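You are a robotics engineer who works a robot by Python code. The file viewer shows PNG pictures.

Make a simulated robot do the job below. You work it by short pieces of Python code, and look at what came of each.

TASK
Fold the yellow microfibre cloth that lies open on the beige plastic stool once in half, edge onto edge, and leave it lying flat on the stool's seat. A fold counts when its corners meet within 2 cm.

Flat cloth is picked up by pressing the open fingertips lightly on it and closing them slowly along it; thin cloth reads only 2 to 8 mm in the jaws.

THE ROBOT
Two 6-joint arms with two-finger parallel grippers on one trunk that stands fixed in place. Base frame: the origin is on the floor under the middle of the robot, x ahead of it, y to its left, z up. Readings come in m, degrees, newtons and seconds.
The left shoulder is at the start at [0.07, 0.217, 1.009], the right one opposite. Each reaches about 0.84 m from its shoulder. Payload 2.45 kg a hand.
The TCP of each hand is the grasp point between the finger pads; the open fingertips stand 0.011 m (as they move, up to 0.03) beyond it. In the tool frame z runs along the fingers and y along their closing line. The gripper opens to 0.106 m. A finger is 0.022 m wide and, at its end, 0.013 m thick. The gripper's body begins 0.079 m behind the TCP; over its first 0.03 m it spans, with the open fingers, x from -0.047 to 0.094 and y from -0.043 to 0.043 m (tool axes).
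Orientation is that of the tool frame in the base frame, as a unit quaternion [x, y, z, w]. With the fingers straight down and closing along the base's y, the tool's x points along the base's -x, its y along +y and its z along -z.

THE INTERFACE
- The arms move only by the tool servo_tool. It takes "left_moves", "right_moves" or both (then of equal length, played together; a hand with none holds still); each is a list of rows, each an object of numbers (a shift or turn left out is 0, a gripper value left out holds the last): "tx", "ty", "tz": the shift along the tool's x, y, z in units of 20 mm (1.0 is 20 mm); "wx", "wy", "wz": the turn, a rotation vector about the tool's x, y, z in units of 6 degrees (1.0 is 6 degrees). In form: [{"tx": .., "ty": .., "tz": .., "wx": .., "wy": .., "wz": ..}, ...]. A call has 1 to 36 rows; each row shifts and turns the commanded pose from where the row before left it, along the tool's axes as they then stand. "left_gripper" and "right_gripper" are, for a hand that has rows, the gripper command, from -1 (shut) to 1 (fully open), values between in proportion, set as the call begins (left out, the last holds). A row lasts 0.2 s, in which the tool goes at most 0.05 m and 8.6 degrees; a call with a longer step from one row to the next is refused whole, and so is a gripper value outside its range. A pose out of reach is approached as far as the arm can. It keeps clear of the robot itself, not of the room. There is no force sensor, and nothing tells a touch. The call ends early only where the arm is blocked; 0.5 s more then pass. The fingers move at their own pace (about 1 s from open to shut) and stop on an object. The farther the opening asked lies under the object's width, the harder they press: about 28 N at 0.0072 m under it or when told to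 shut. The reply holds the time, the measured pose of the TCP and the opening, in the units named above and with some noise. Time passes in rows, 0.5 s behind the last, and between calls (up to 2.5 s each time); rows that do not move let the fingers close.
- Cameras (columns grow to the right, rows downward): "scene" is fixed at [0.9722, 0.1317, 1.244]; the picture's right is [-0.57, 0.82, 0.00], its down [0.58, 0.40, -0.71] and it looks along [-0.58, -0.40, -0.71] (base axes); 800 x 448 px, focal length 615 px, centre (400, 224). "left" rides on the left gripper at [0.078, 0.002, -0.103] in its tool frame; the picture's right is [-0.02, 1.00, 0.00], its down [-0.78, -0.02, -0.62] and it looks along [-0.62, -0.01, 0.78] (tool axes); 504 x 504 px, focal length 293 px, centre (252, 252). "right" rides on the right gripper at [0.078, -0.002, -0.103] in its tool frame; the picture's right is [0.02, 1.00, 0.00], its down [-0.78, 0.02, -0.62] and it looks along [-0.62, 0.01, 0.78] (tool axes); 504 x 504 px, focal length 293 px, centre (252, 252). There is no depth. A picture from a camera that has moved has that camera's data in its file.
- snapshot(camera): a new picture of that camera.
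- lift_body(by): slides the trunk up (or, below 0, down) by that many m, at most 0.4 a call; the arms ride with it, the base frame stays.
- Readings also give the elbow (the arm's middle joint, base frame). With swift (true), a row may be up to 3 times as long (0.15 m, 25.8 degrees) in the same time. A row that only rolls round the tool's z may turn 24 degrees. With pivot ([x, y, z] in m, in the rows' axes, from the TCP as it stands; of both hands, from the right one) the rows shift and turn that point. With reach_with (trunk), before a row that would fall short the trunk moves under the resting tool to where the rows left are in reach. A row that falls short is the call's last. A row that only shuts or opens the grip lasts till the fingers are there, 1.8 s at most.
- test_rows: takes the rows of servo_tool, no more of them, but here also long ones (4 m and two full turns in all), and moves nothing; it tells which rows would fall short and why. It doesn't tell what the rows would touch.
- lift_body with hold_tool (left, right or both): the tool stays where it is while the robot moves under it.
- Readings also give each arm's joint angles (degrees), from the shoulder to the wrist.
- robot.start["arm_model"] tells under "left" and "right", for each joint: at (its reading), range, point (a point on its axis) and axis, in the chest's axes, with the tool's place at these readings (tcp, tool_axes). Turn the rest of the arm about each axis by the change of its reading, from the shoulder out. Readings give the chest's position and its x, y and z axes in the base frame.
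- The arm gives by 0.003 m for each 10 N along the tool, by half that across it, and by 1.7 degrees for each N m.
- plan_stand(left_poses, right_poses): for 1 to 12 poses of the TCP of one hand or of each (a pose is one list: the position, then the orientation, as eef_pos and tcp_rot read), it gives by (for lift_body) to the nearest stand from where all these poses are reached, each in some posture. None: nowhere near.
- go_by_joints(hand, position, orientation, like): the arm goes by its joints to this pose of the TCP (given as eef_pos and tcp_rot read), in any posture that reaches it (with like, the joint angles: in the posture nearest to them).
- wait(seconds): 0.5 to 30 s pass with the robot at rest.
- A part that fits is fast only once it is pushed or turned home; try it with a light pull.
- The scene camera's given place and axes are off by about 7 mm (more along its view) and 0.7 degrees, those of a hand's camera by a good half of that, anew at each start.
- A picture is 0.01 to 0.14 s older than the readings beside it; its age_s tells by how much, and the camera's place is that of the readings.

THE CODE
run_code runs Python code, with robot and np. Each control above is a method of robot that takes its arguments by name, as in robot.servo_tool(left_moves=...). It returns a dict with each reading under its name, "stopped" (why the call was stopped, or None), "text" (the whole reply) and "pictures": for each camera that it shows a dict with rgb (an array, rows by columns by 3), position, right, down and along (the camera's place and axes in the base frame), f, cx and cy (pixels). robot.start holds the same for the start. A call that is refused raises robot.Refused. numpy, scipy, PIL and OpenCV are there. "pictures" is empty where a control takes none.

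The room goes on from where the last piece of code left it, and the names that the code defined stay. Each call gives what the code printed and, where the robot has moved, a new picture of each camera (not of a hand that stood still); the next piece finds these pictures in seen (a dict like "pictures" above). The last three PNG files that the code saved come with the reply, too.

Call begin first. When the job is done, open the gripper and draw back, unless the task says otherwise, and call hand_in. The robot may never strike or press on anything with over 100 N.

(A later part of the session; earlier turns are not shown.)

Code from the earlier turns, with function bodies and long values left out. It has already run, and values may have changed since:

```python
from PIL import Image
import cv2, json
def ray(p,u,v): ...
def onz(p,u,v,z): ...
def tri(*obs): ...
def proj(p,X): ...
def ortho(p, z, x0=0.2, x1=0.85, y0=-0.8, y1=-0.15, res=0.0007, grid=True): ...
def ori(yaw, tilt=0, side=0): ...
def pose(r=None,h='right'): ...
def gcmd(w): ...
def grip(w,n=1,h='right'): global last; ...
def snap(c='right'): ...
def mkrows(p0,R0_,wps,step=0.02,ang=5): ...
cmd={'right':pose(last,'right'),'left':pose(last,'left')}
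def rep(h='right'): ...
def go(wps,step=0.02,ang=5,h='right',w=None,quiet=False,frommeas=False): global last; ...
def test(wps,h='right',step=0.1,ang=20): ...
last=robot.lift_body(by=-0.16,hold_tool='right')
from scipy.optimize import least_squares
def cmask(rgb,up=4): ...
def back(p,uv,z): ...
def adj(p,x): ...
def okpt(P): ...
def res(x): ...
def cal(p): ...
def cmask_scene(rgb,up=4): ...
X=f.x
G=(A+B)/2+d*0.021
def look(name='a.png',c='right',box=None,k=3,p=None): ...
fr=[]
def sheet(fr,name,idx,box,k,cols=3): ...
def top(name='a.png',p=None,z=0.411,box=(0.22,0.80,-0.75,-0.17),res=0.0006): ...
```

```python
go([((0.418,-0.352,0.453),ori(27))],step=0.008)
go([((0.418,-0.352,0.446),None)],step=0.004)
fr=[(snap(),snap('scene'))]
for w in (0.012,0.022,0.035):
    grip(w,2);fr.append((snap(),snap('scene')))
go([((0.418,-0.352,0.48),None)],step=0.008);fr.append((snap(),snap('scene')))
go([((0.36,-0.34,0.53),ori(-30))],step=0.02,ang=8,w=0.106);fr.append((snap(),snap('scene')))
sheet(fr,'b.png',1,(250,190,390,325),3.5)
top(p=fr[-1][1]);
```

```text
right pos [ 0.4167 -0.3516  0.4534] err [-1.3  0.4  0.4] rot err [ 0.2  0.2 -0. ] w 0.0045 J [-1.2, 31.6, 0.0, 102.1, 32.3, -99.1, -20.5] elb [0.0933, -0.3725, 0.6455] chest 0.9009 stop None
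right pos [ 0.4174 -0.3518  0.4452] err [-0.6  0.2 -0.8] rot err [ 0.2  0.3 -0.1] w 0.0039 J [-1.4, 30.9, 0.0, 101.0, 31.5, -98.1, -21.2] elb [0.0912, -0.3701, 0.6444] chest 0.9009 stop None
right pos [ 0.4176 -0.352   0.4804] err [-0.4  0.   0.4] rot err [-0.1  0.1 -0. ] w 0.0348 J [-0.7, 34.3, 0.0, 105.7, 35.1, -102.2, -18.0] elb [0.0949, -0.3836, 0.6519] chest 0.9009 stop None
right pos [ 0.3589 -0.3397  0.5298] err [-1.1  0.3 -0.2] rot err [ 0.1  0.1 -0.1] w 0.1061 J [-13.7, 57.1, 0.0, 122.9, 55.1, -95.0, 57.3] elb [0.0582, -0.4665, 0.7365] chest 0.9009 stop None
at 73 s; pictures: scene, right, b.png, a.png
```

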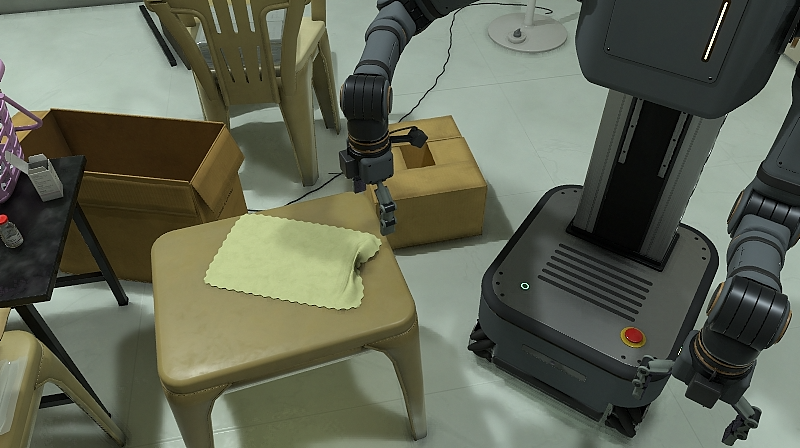

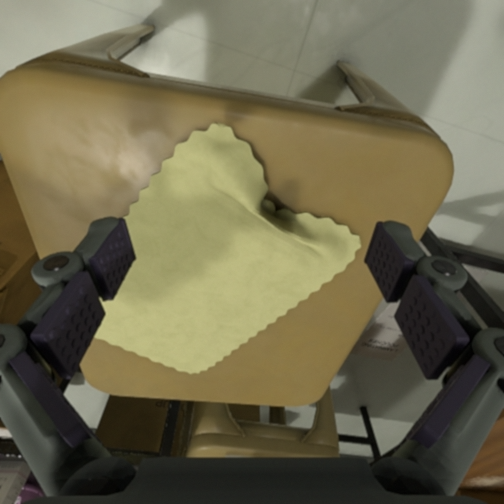

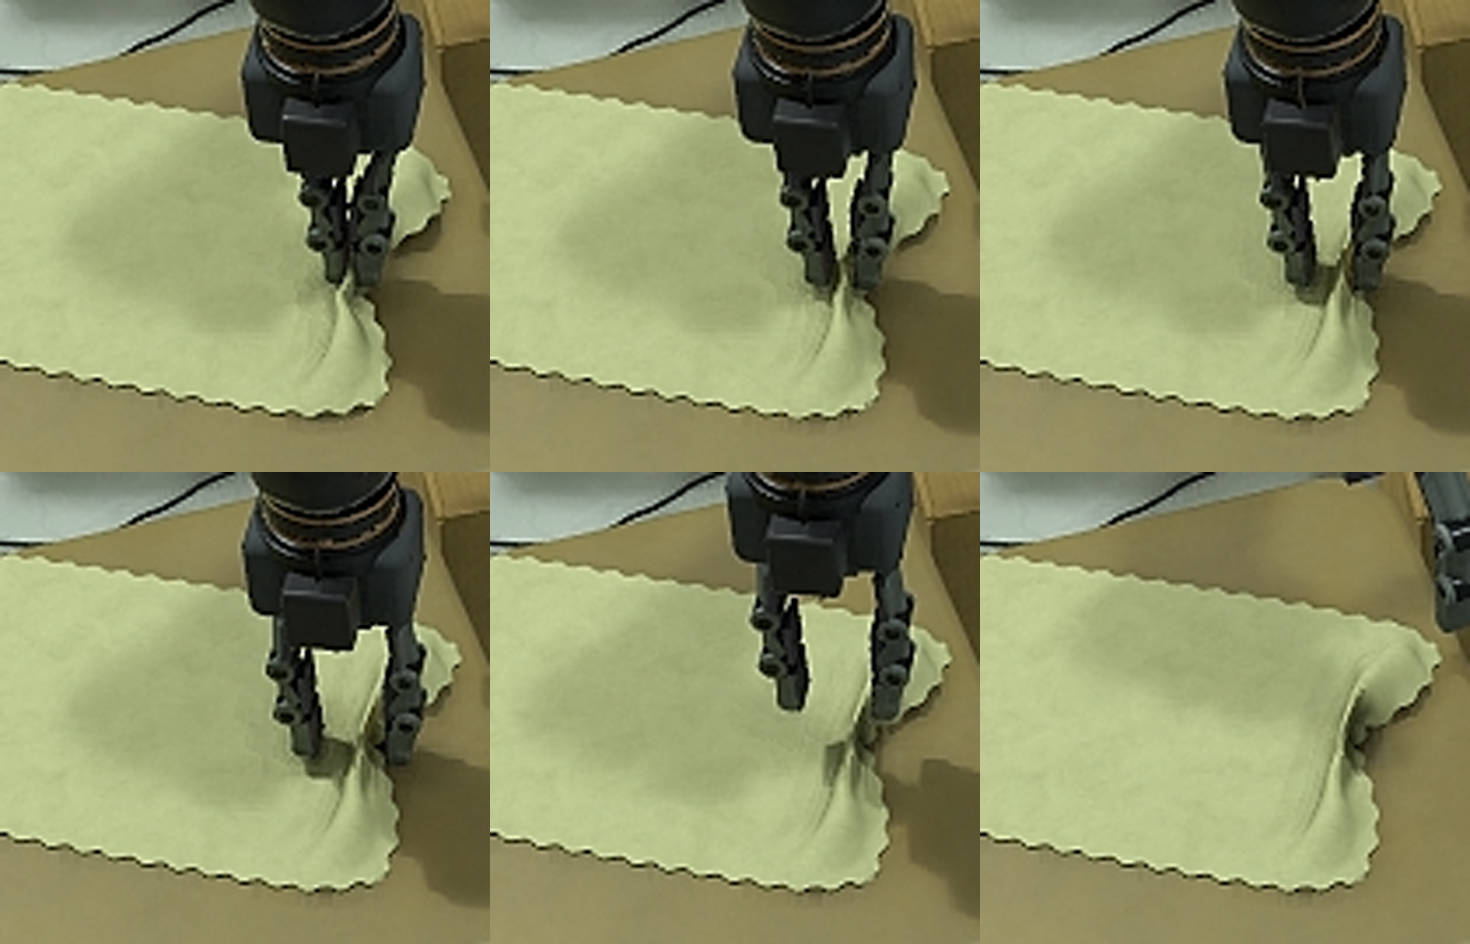

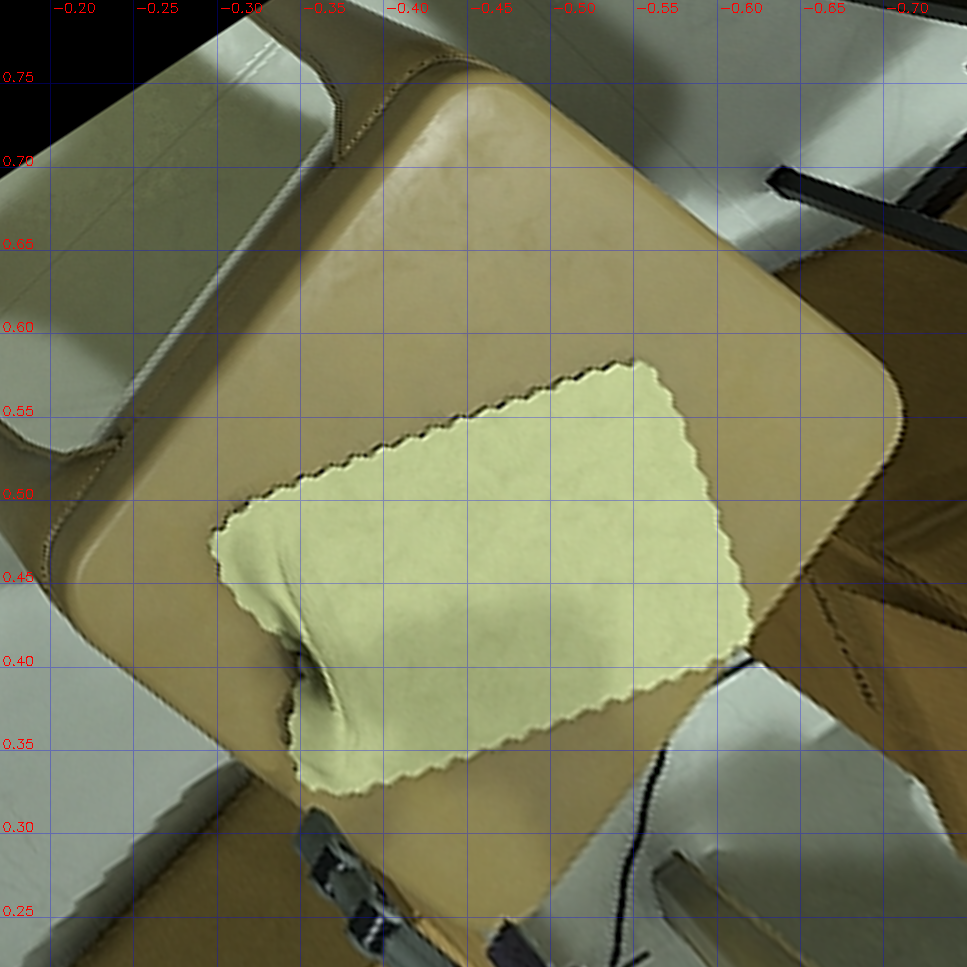

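```python
go([((0.405,-0.335,0.48),ori(-68,0))],step=0.02,ang=8)
p1=look('a.png','right',(110,60,400,300),4)
go([((0.415,-0.345,0.48),ori(22,0))],step=0.02,ang=8)
p2=look('b.png','right',(110,20,400,320),4)
Image.fromarray(np.hstack([ortho(cal(p),0.411,0.30,0.52,-0.42,-0.26,0.00025) for p in (p1,p2)])).save('c.png')
```

```text
right pos [ 0.4041 -0.3356  0.4808] err [-0.9 -0.6  0.8] rot err [0.  0.3 0.2] w 0.1061 J [-3.0, 32.7, 0.0, 109.3, 33.7, -103.2, 78.4] elb [0.0884, -0.3759, 0.6501] chest 0.9009 stop None
right pos [ 0.4144 -0.3444  0.4801] err [-0.6  0.6  0.1] rot err [-0.   0.1  0. ] w 0.1061 J [-1.0, 33.2, 0.0, 106.8, 34.2, -103.0, -12.5] elb [0.0961, -0.3807, 0.6518] chest 0.9009 stop None
at 78 s; pictures: scene, right, a.png, b.png, c.png
```

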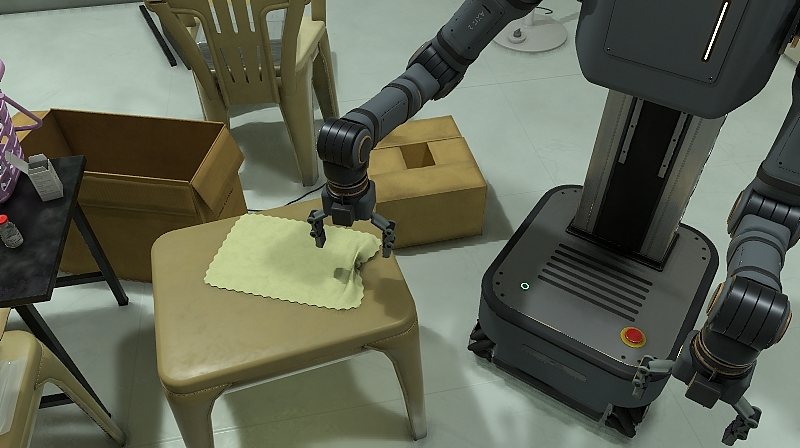

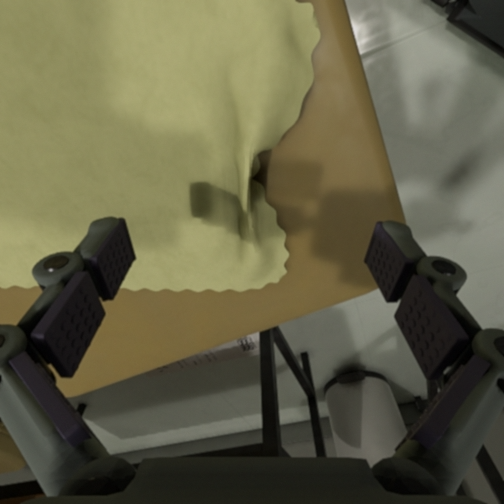

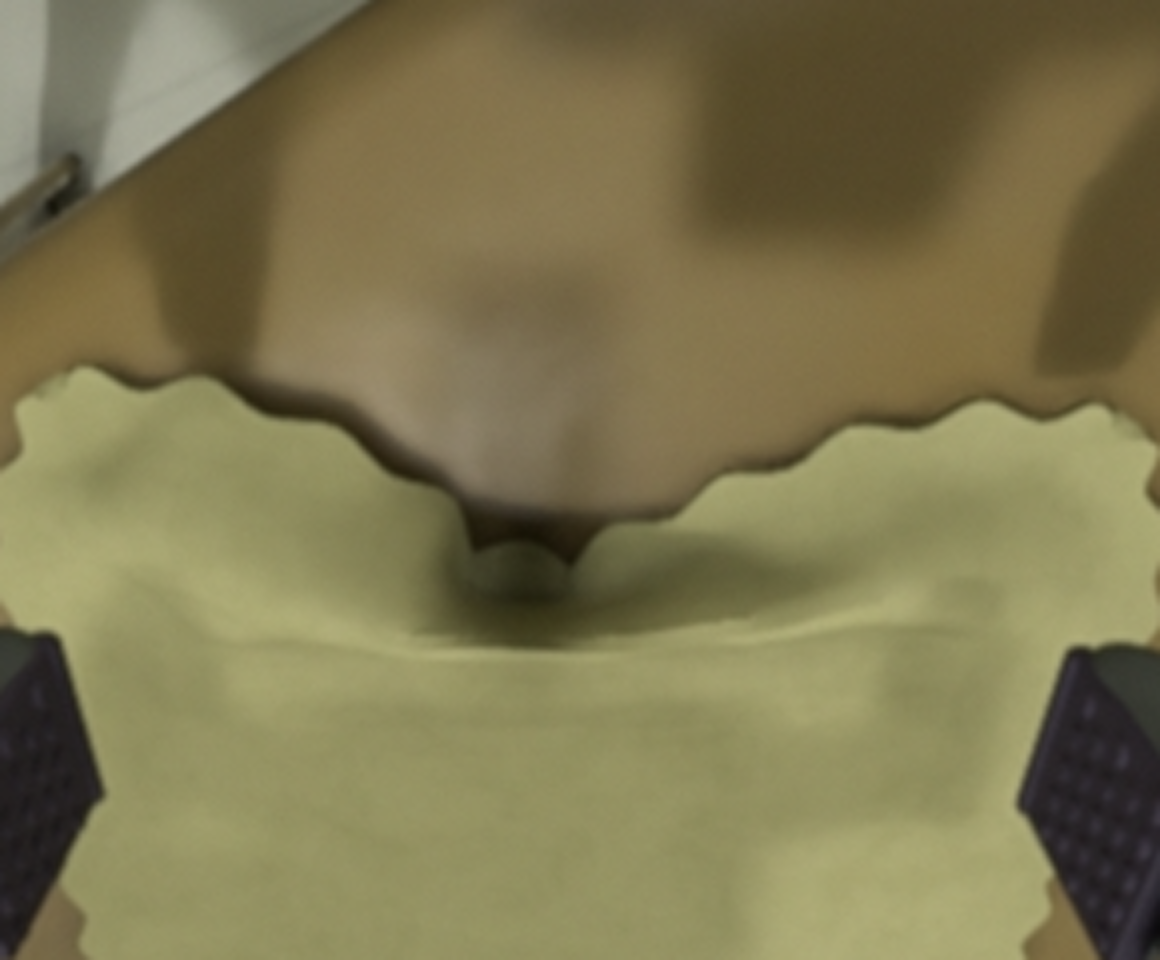

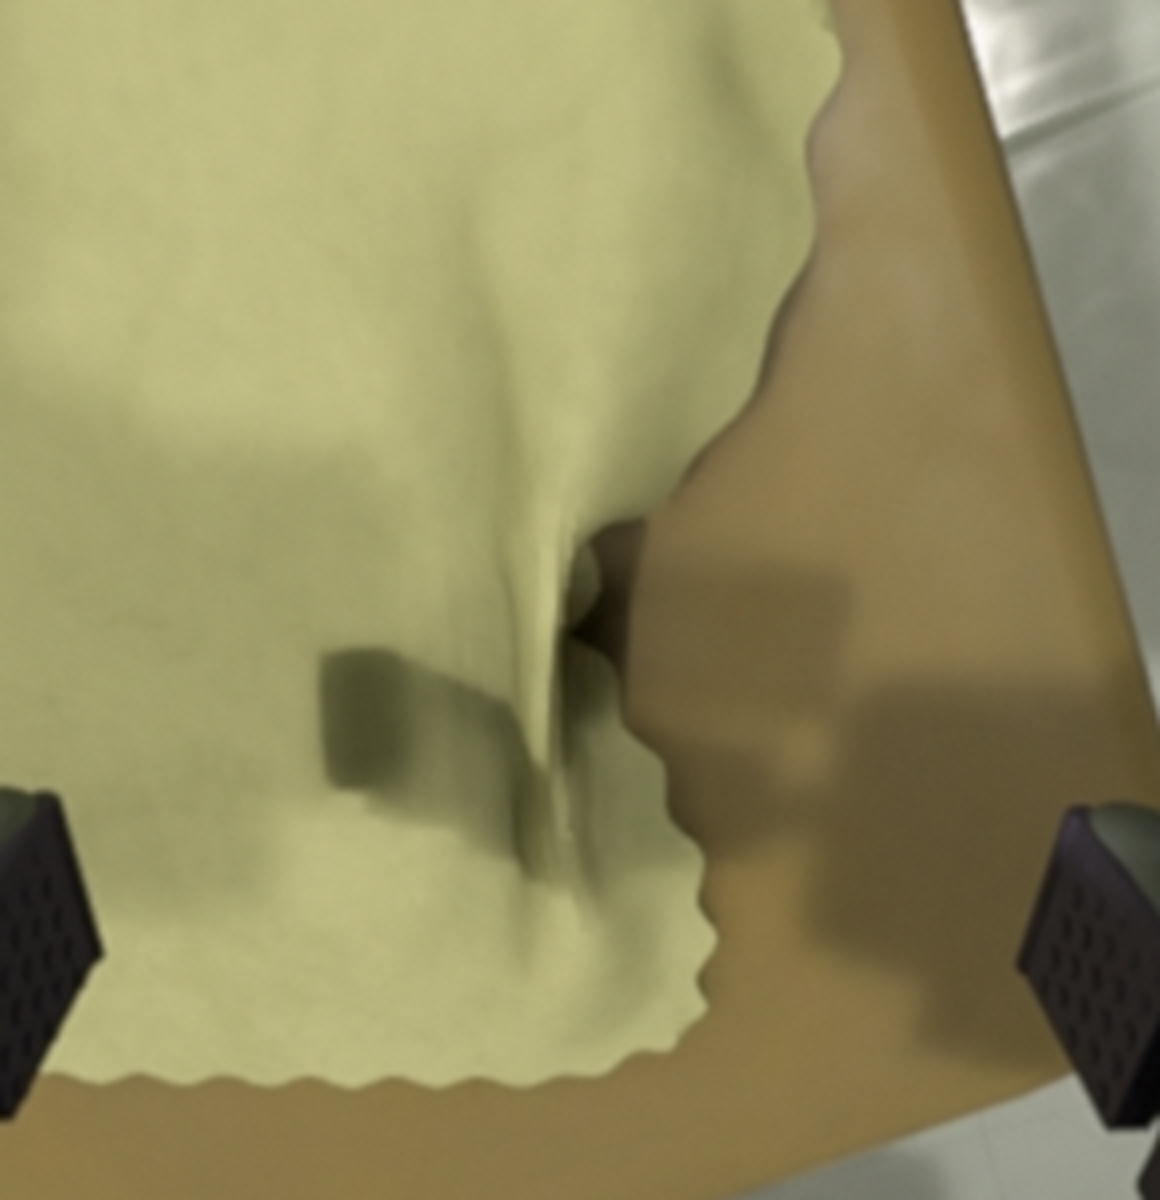

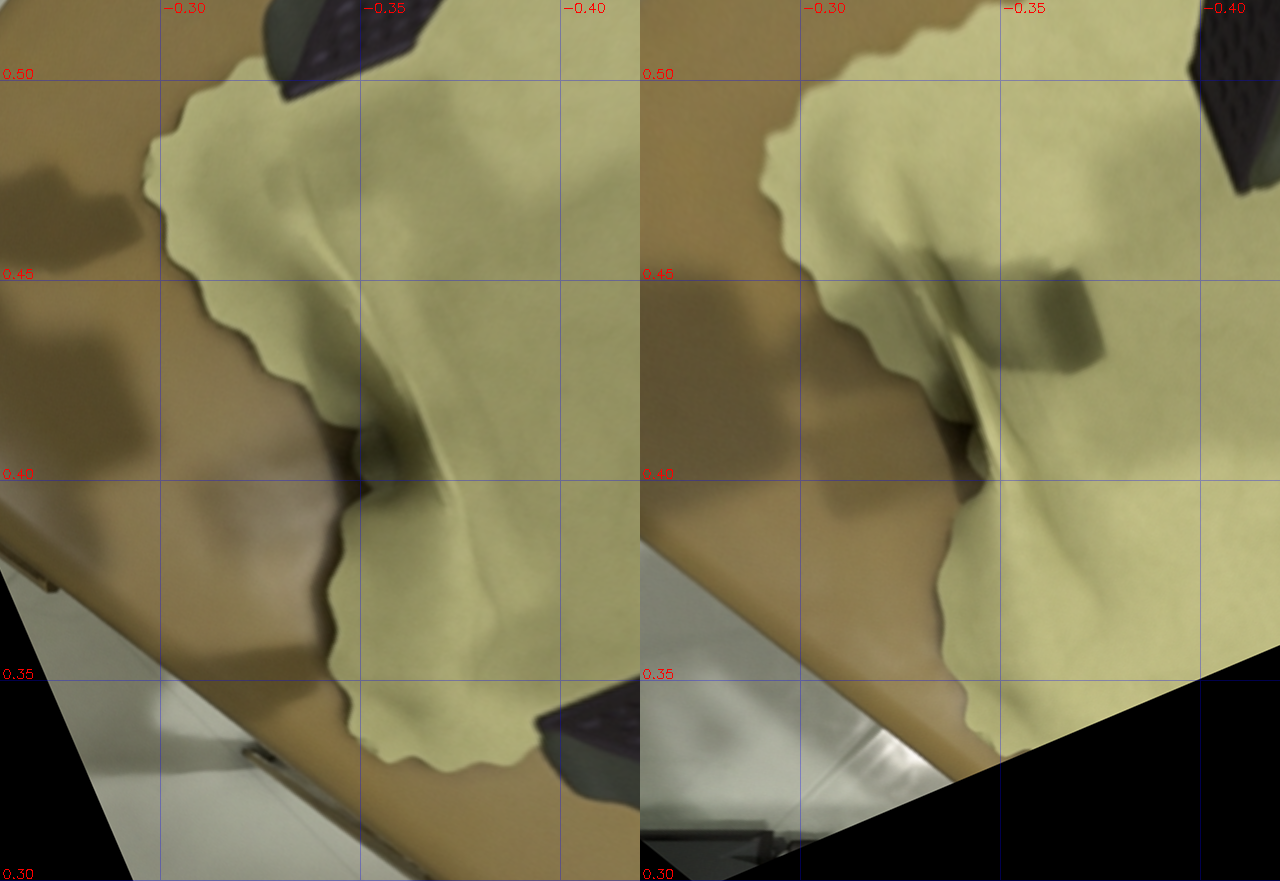

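```python
def res2(y): return res(np.concatenate([[0.412],y]))
f=least_squares(res2,X[1:],loss='soft_l1',x_scale=0.005)
X=np.concatenate([[0.412],f.x]);print(X,np.sqrt(np.mean(f.fun**2))/0.3)
Image.fromarray(np.hstack([ortho(cal(p),0.412,0.30,0.52,-0.42,-0.26,0.00025) for p in (p1,p2)])).save('c.png')
G=np.array([0.428,-0.343])
go([((G[0],G[1],0.48),ori(27))],w=0.014)
grip(0.014,3)
go([((G[0],G[1],0.468),None)],step=0.005)
look('a.png','right',(150,100,354,290),5)
look('b.png','scene',(300,200,400,320),8);
```

```text
[ 0.412   0.003   0.0071  0.008  -0.0007 -0.0043  0.0124  0.0019  0.0039
  0.0161 -0.0005 -0.0049  0.0007] 0.8081481379394156
right pos [ 0.427  -0.3425  0.4805] err [-1.   0.5  0.5] rot err [ 0.1 -0.1  0.1] w 0.0136 J [1.7, 30.7, 0.0, 104.3, 31.8, -103.8, -19.6] elb [0.1062, -0.3682, 0.6453] chest 0.9009 stop None
right pos [ 0.4276 -0.3445  0.4679] err [-0.4 -1.5 -0.1] rot err [ 0.1 -0.1  0.1] w 0.0136 J [1.3, 29.9, 0.0, 102.7, 30.8, -102.1, -20.6] elb [0.1033, -0.3637, 0.6414] chest 0.9009 stop None
at 81 s; pictures: scene, right, c.png, a.png, b.png
```

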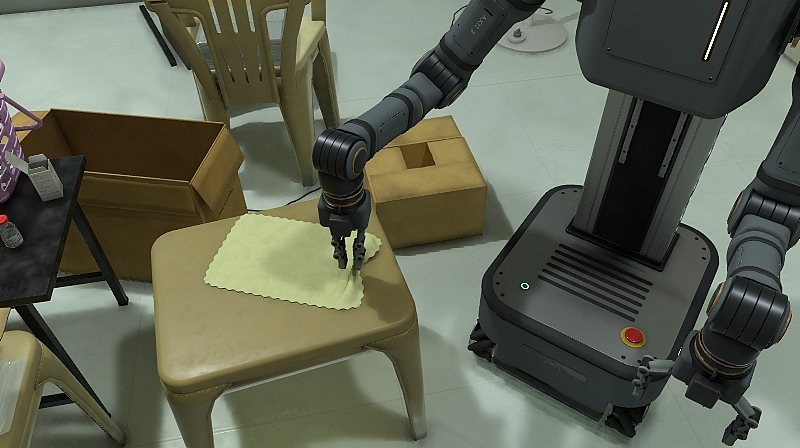

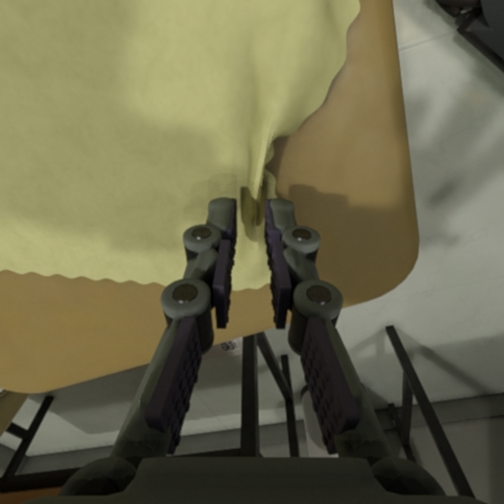

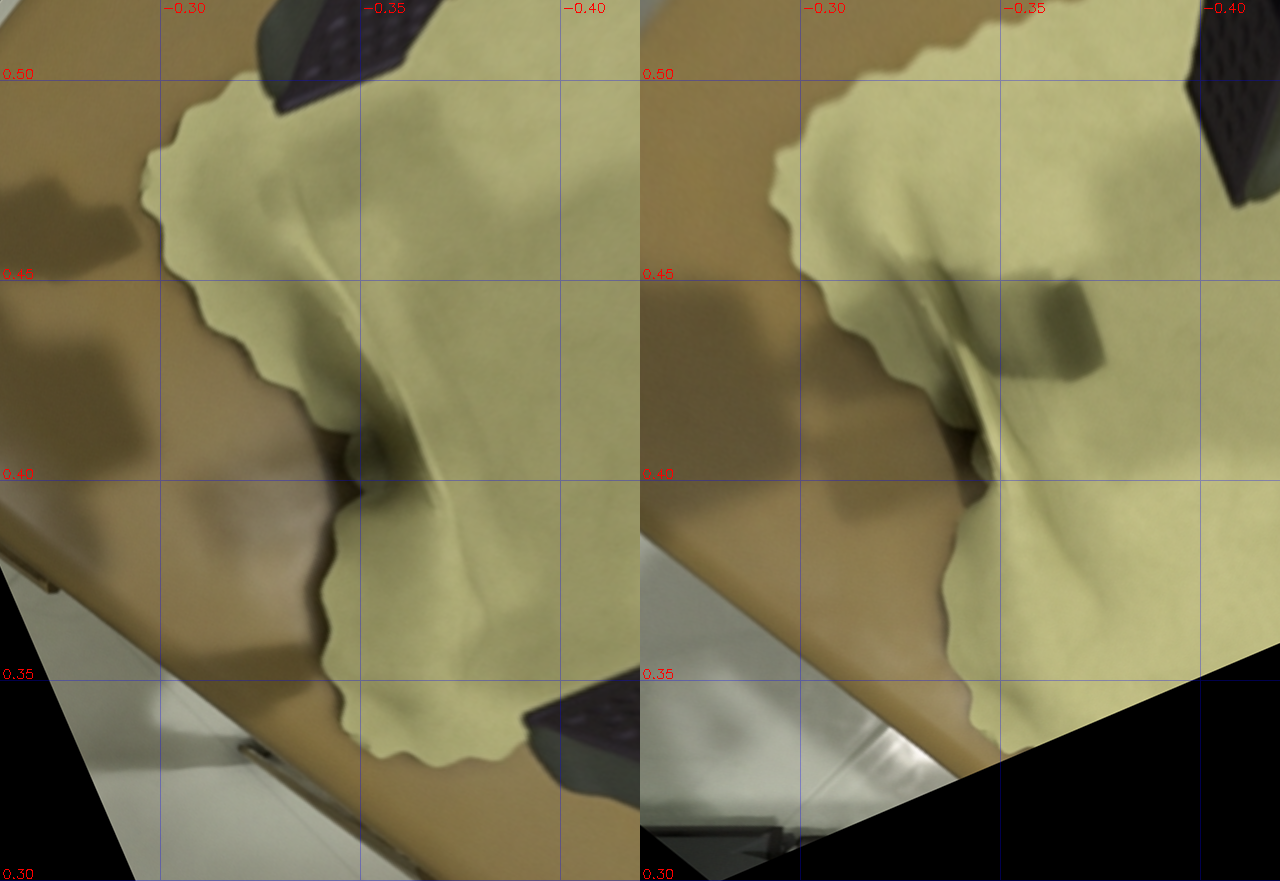

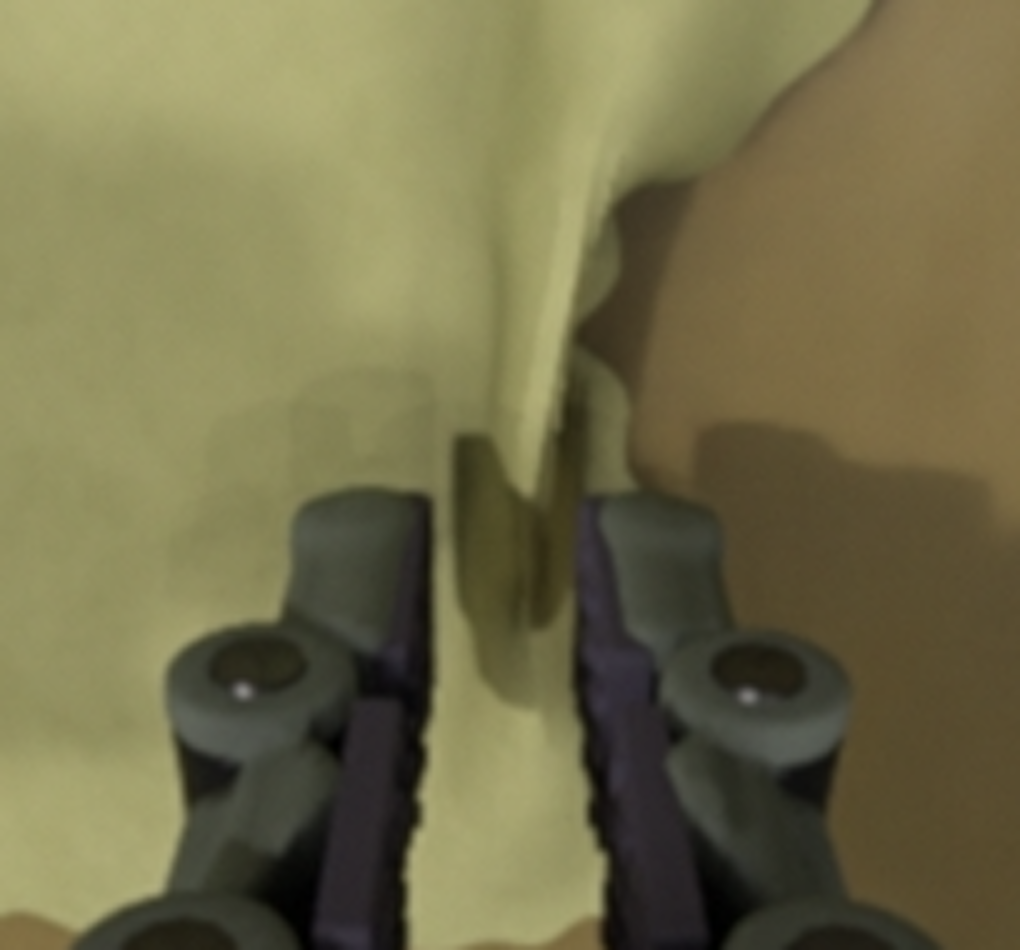

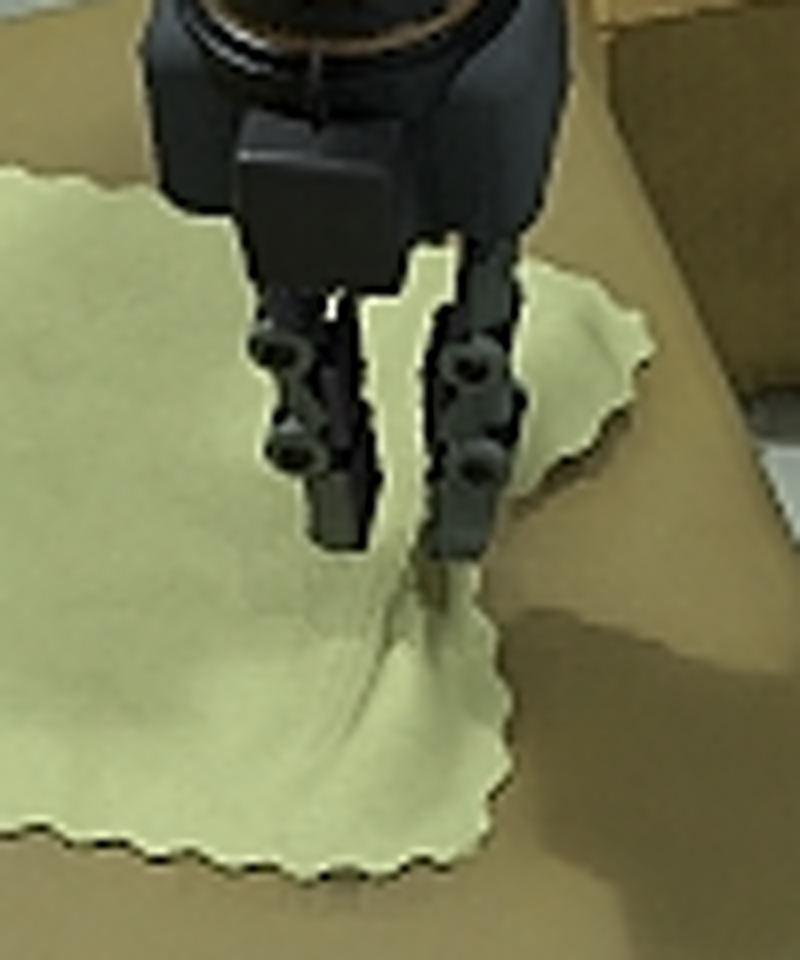

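```python
def touch(xy,z0=0.445,zmin=0.434,lag=0.0014):
    go([((xy[0],xy[1],z0),None)],step=0.005,quiet=True)
    z=z0
    while z>zmin:
        z-=0.0012
        go([((xy[0],xy[1],z),None)],quiet=True)
        p,_=pose();print('%.4f %.4f'%(z,p[2]),end=' | ')
        if p[2]-z>lag: break
    print();return z
z=touch(G)
fr=[(snap(),snap('scene'))]
ty=cmd['right'][1].apply([0,1,0]);print(ty)
for w in (0.020,0.026,0.032,0.038,0.044):
    P=np.array([G[0],G[1],z])+ty*(w-0.014)/2
    go([(P,None)],w=w,quiet=True);print(w,last['right_gripper_width'],last['right_eef_pos'])
    fr.append((snap(),snap('scene')))
sheet(fr,'a.png',0,(130,40,380,340),2)
sheet(fr,'b.png',1,(290,210,410,320),4)
```

```text
0.4438 0.4440 | 0.4426 0.4443 | 
[-0.454  0.891  0.   ]
0.02 0.0193 [0.4275, -0.3407, 0.4444]
0.026 0.0257 [0.4242, -0.3384, 0.4433]
0.032 0.0317 [0.4231, -0.3342, 0.4436]
0.038 0.0377 [0.4203, -0.3321, 0.4429]
0.044 0.0435 [0.4212, -0.3297, 0.443]
at 88 s; pictures: scene, right, a.png, b.png
```

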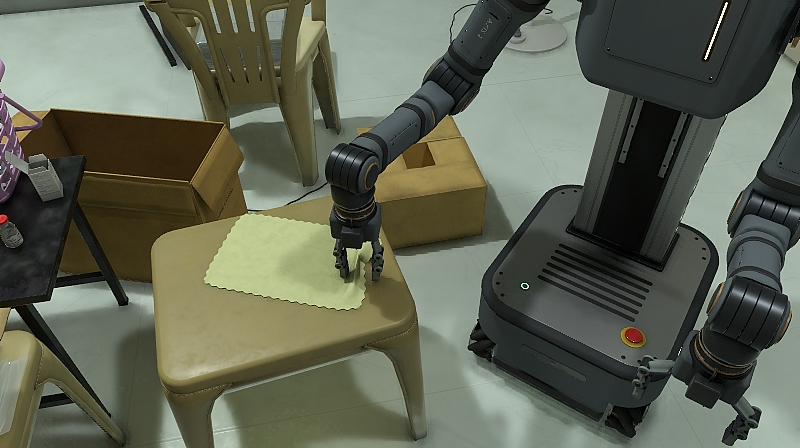

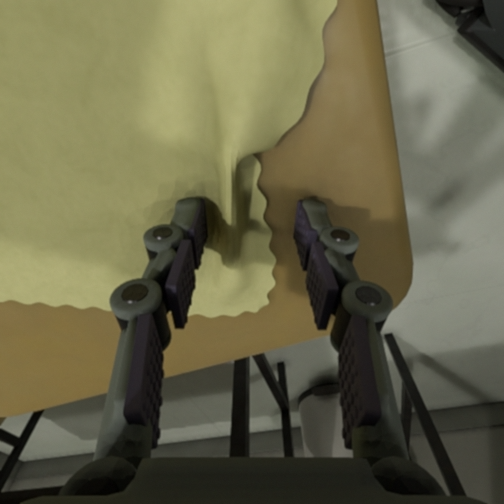

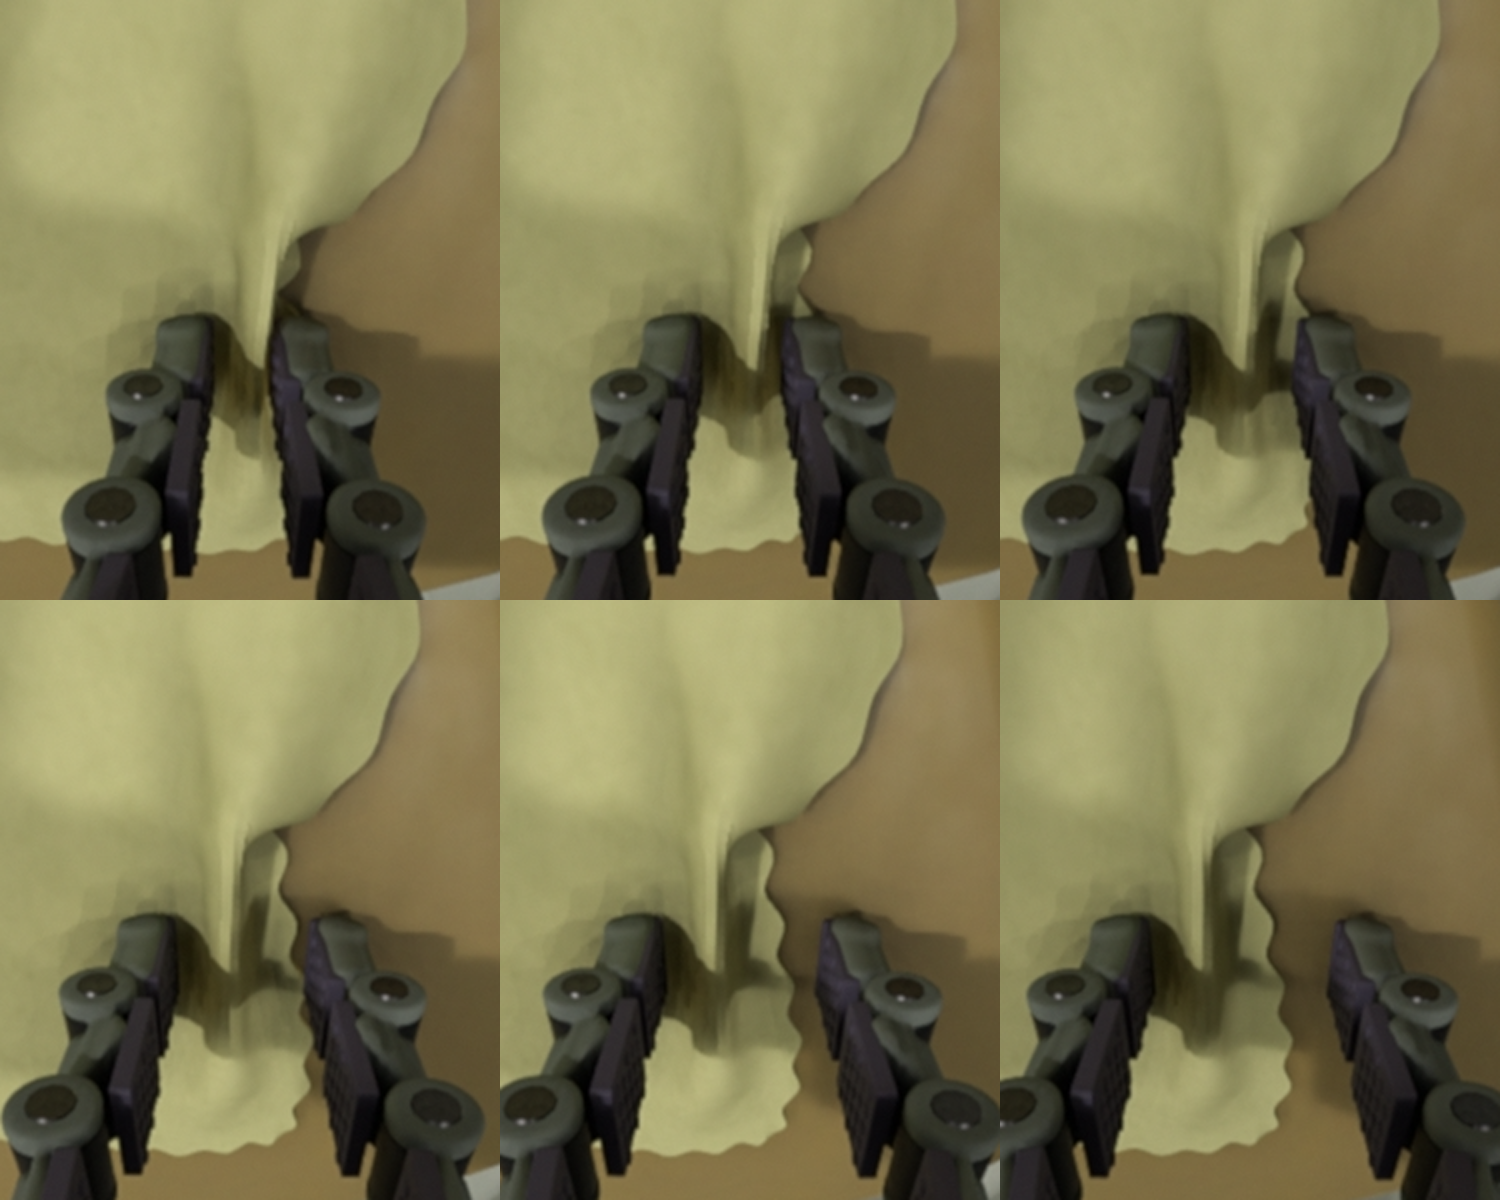

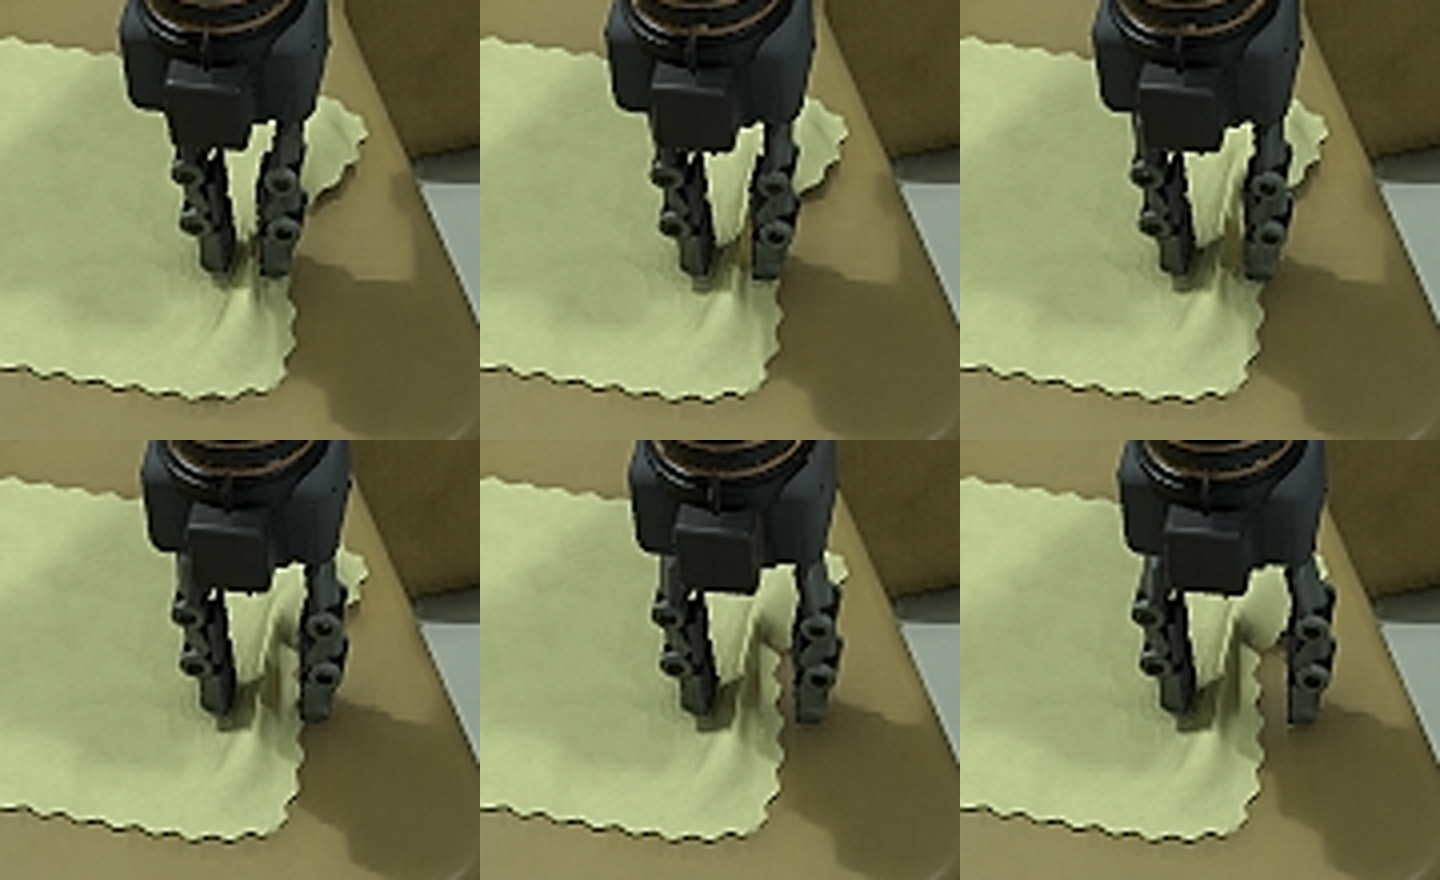

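```python
P=cmd['right'][0].copy();P[2]=0.472
go([(P,None)],step=0.006)
G=np.array([0.421,-0.3455])
go([((G[0],G[1],0.472),ori(24))],w=0.016);grip(0.016,2)
go([((G[0],G[1],0.462),None)],step=0.005)
look('a.png','right',(150,100,354,290),5);
```

```text
right pos [ 0.4214 -0.3305  0.4723] err [ 0.2099 -0.8651  0.3   ] rot err [-0.2 -0.1  0.1] w 0.0435 J [0.2, 28.0, 0.0, 105.7, 28.8, -103.8, -19.6] elb [0.1009, -0.3559, 0.6379] chest 0.9009 stop None
right pos [ 0.4194 -0.3453  0.4729] err [-1.6  0.2  0.9] rot err [ 0.   0.  -0.2] w 0.0157 J [-0.2, 31.5, 0.0, 104.7, 32.3, -102.2, -16.0] elb [0.1002, -0.3693, 0.6477] chest 0.9009 stop None
right pos [ 0.4187 -0.3453  0.4623] err [-2.3  0.2  0.3] rot err [-0.1  0.1 -0.2] w 0.0157 J [-0.5, 30.7, 0.0, 103.5, 31.2, -101.0, -16.9] elb [0.0961, -0.3704, 0.6411] chest 0.9009 stop None
at 92 s; pictures: scene, right, a.png
```

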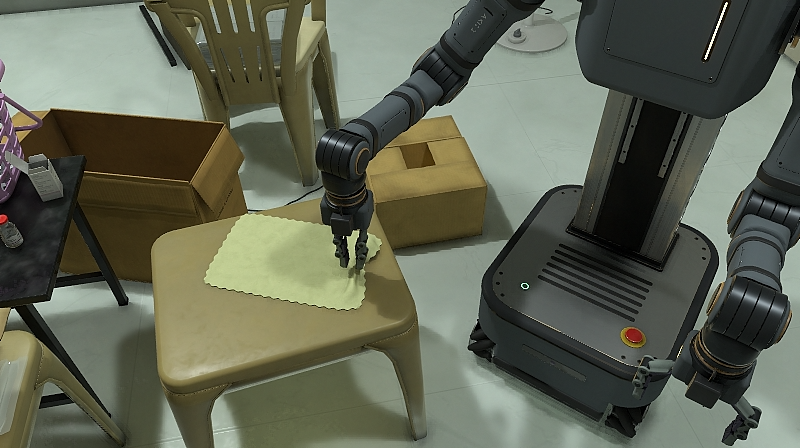

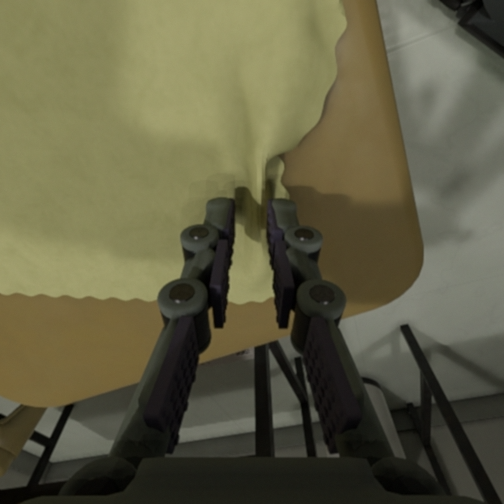

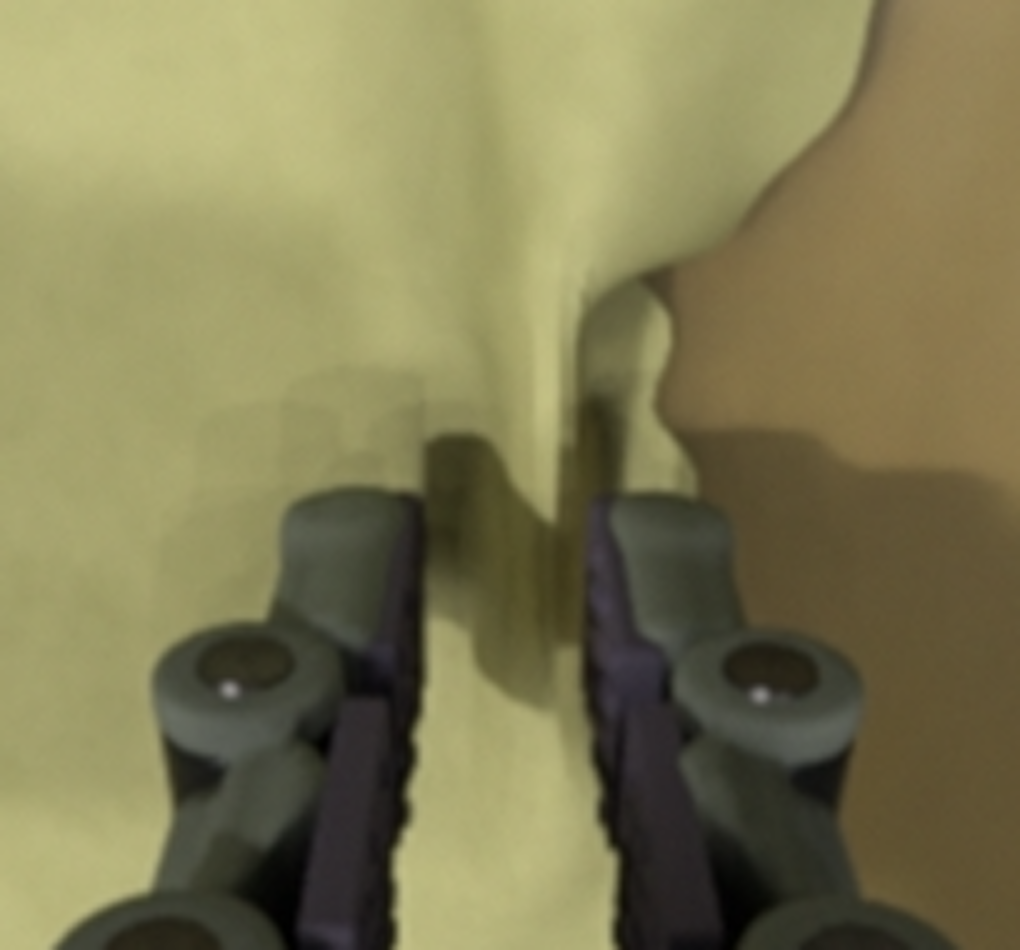

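```python
ty=cmd['right'][1].apply([0,1,0])
G=G+ty[:2]*0.002
z=touch(G,z0=0.445,zmin=0.438,lag=0.003)
fr=[(snap(),snap('scene'))]
for w in (0.022,0.028,0.034,0.040,0.046):
    P=np.array([G[0],G[1],z])+ty*(w-0.016)/2
    go([(P,None)],w=w,quiet=True);print(w,last['right_gripper_width'],last['right_eef_pos'])
    fr.append((snap(),snap('scene')))
sheet(fr,'a.png',0,(130,40,380,340),2)
sheet(fr,'b.png',1,(290,210,410,320),4)
```

```text
0.4438 0.4455 | 0.4426 0.4430 | 0.4414 0.4424 | 0.4402 0.4419 | 0.4390 0.4416 | 0.4378 0.4415 | 
0.022 0.0221 [0.4181, -0.3411, 0.4408]
0.028 0.0277 [0.4181, -0.3388, 0.4417]
0.034 0.0339 [0.4164, -0.3357, 0.4414]
0.04 0.0401 [0.4164, -0.3333, 0.4401]
0.046 0.0465 [0.4147, -0.3298, 0.4401]
at 101 s; pictures: scene, right, a.png, b.png
```

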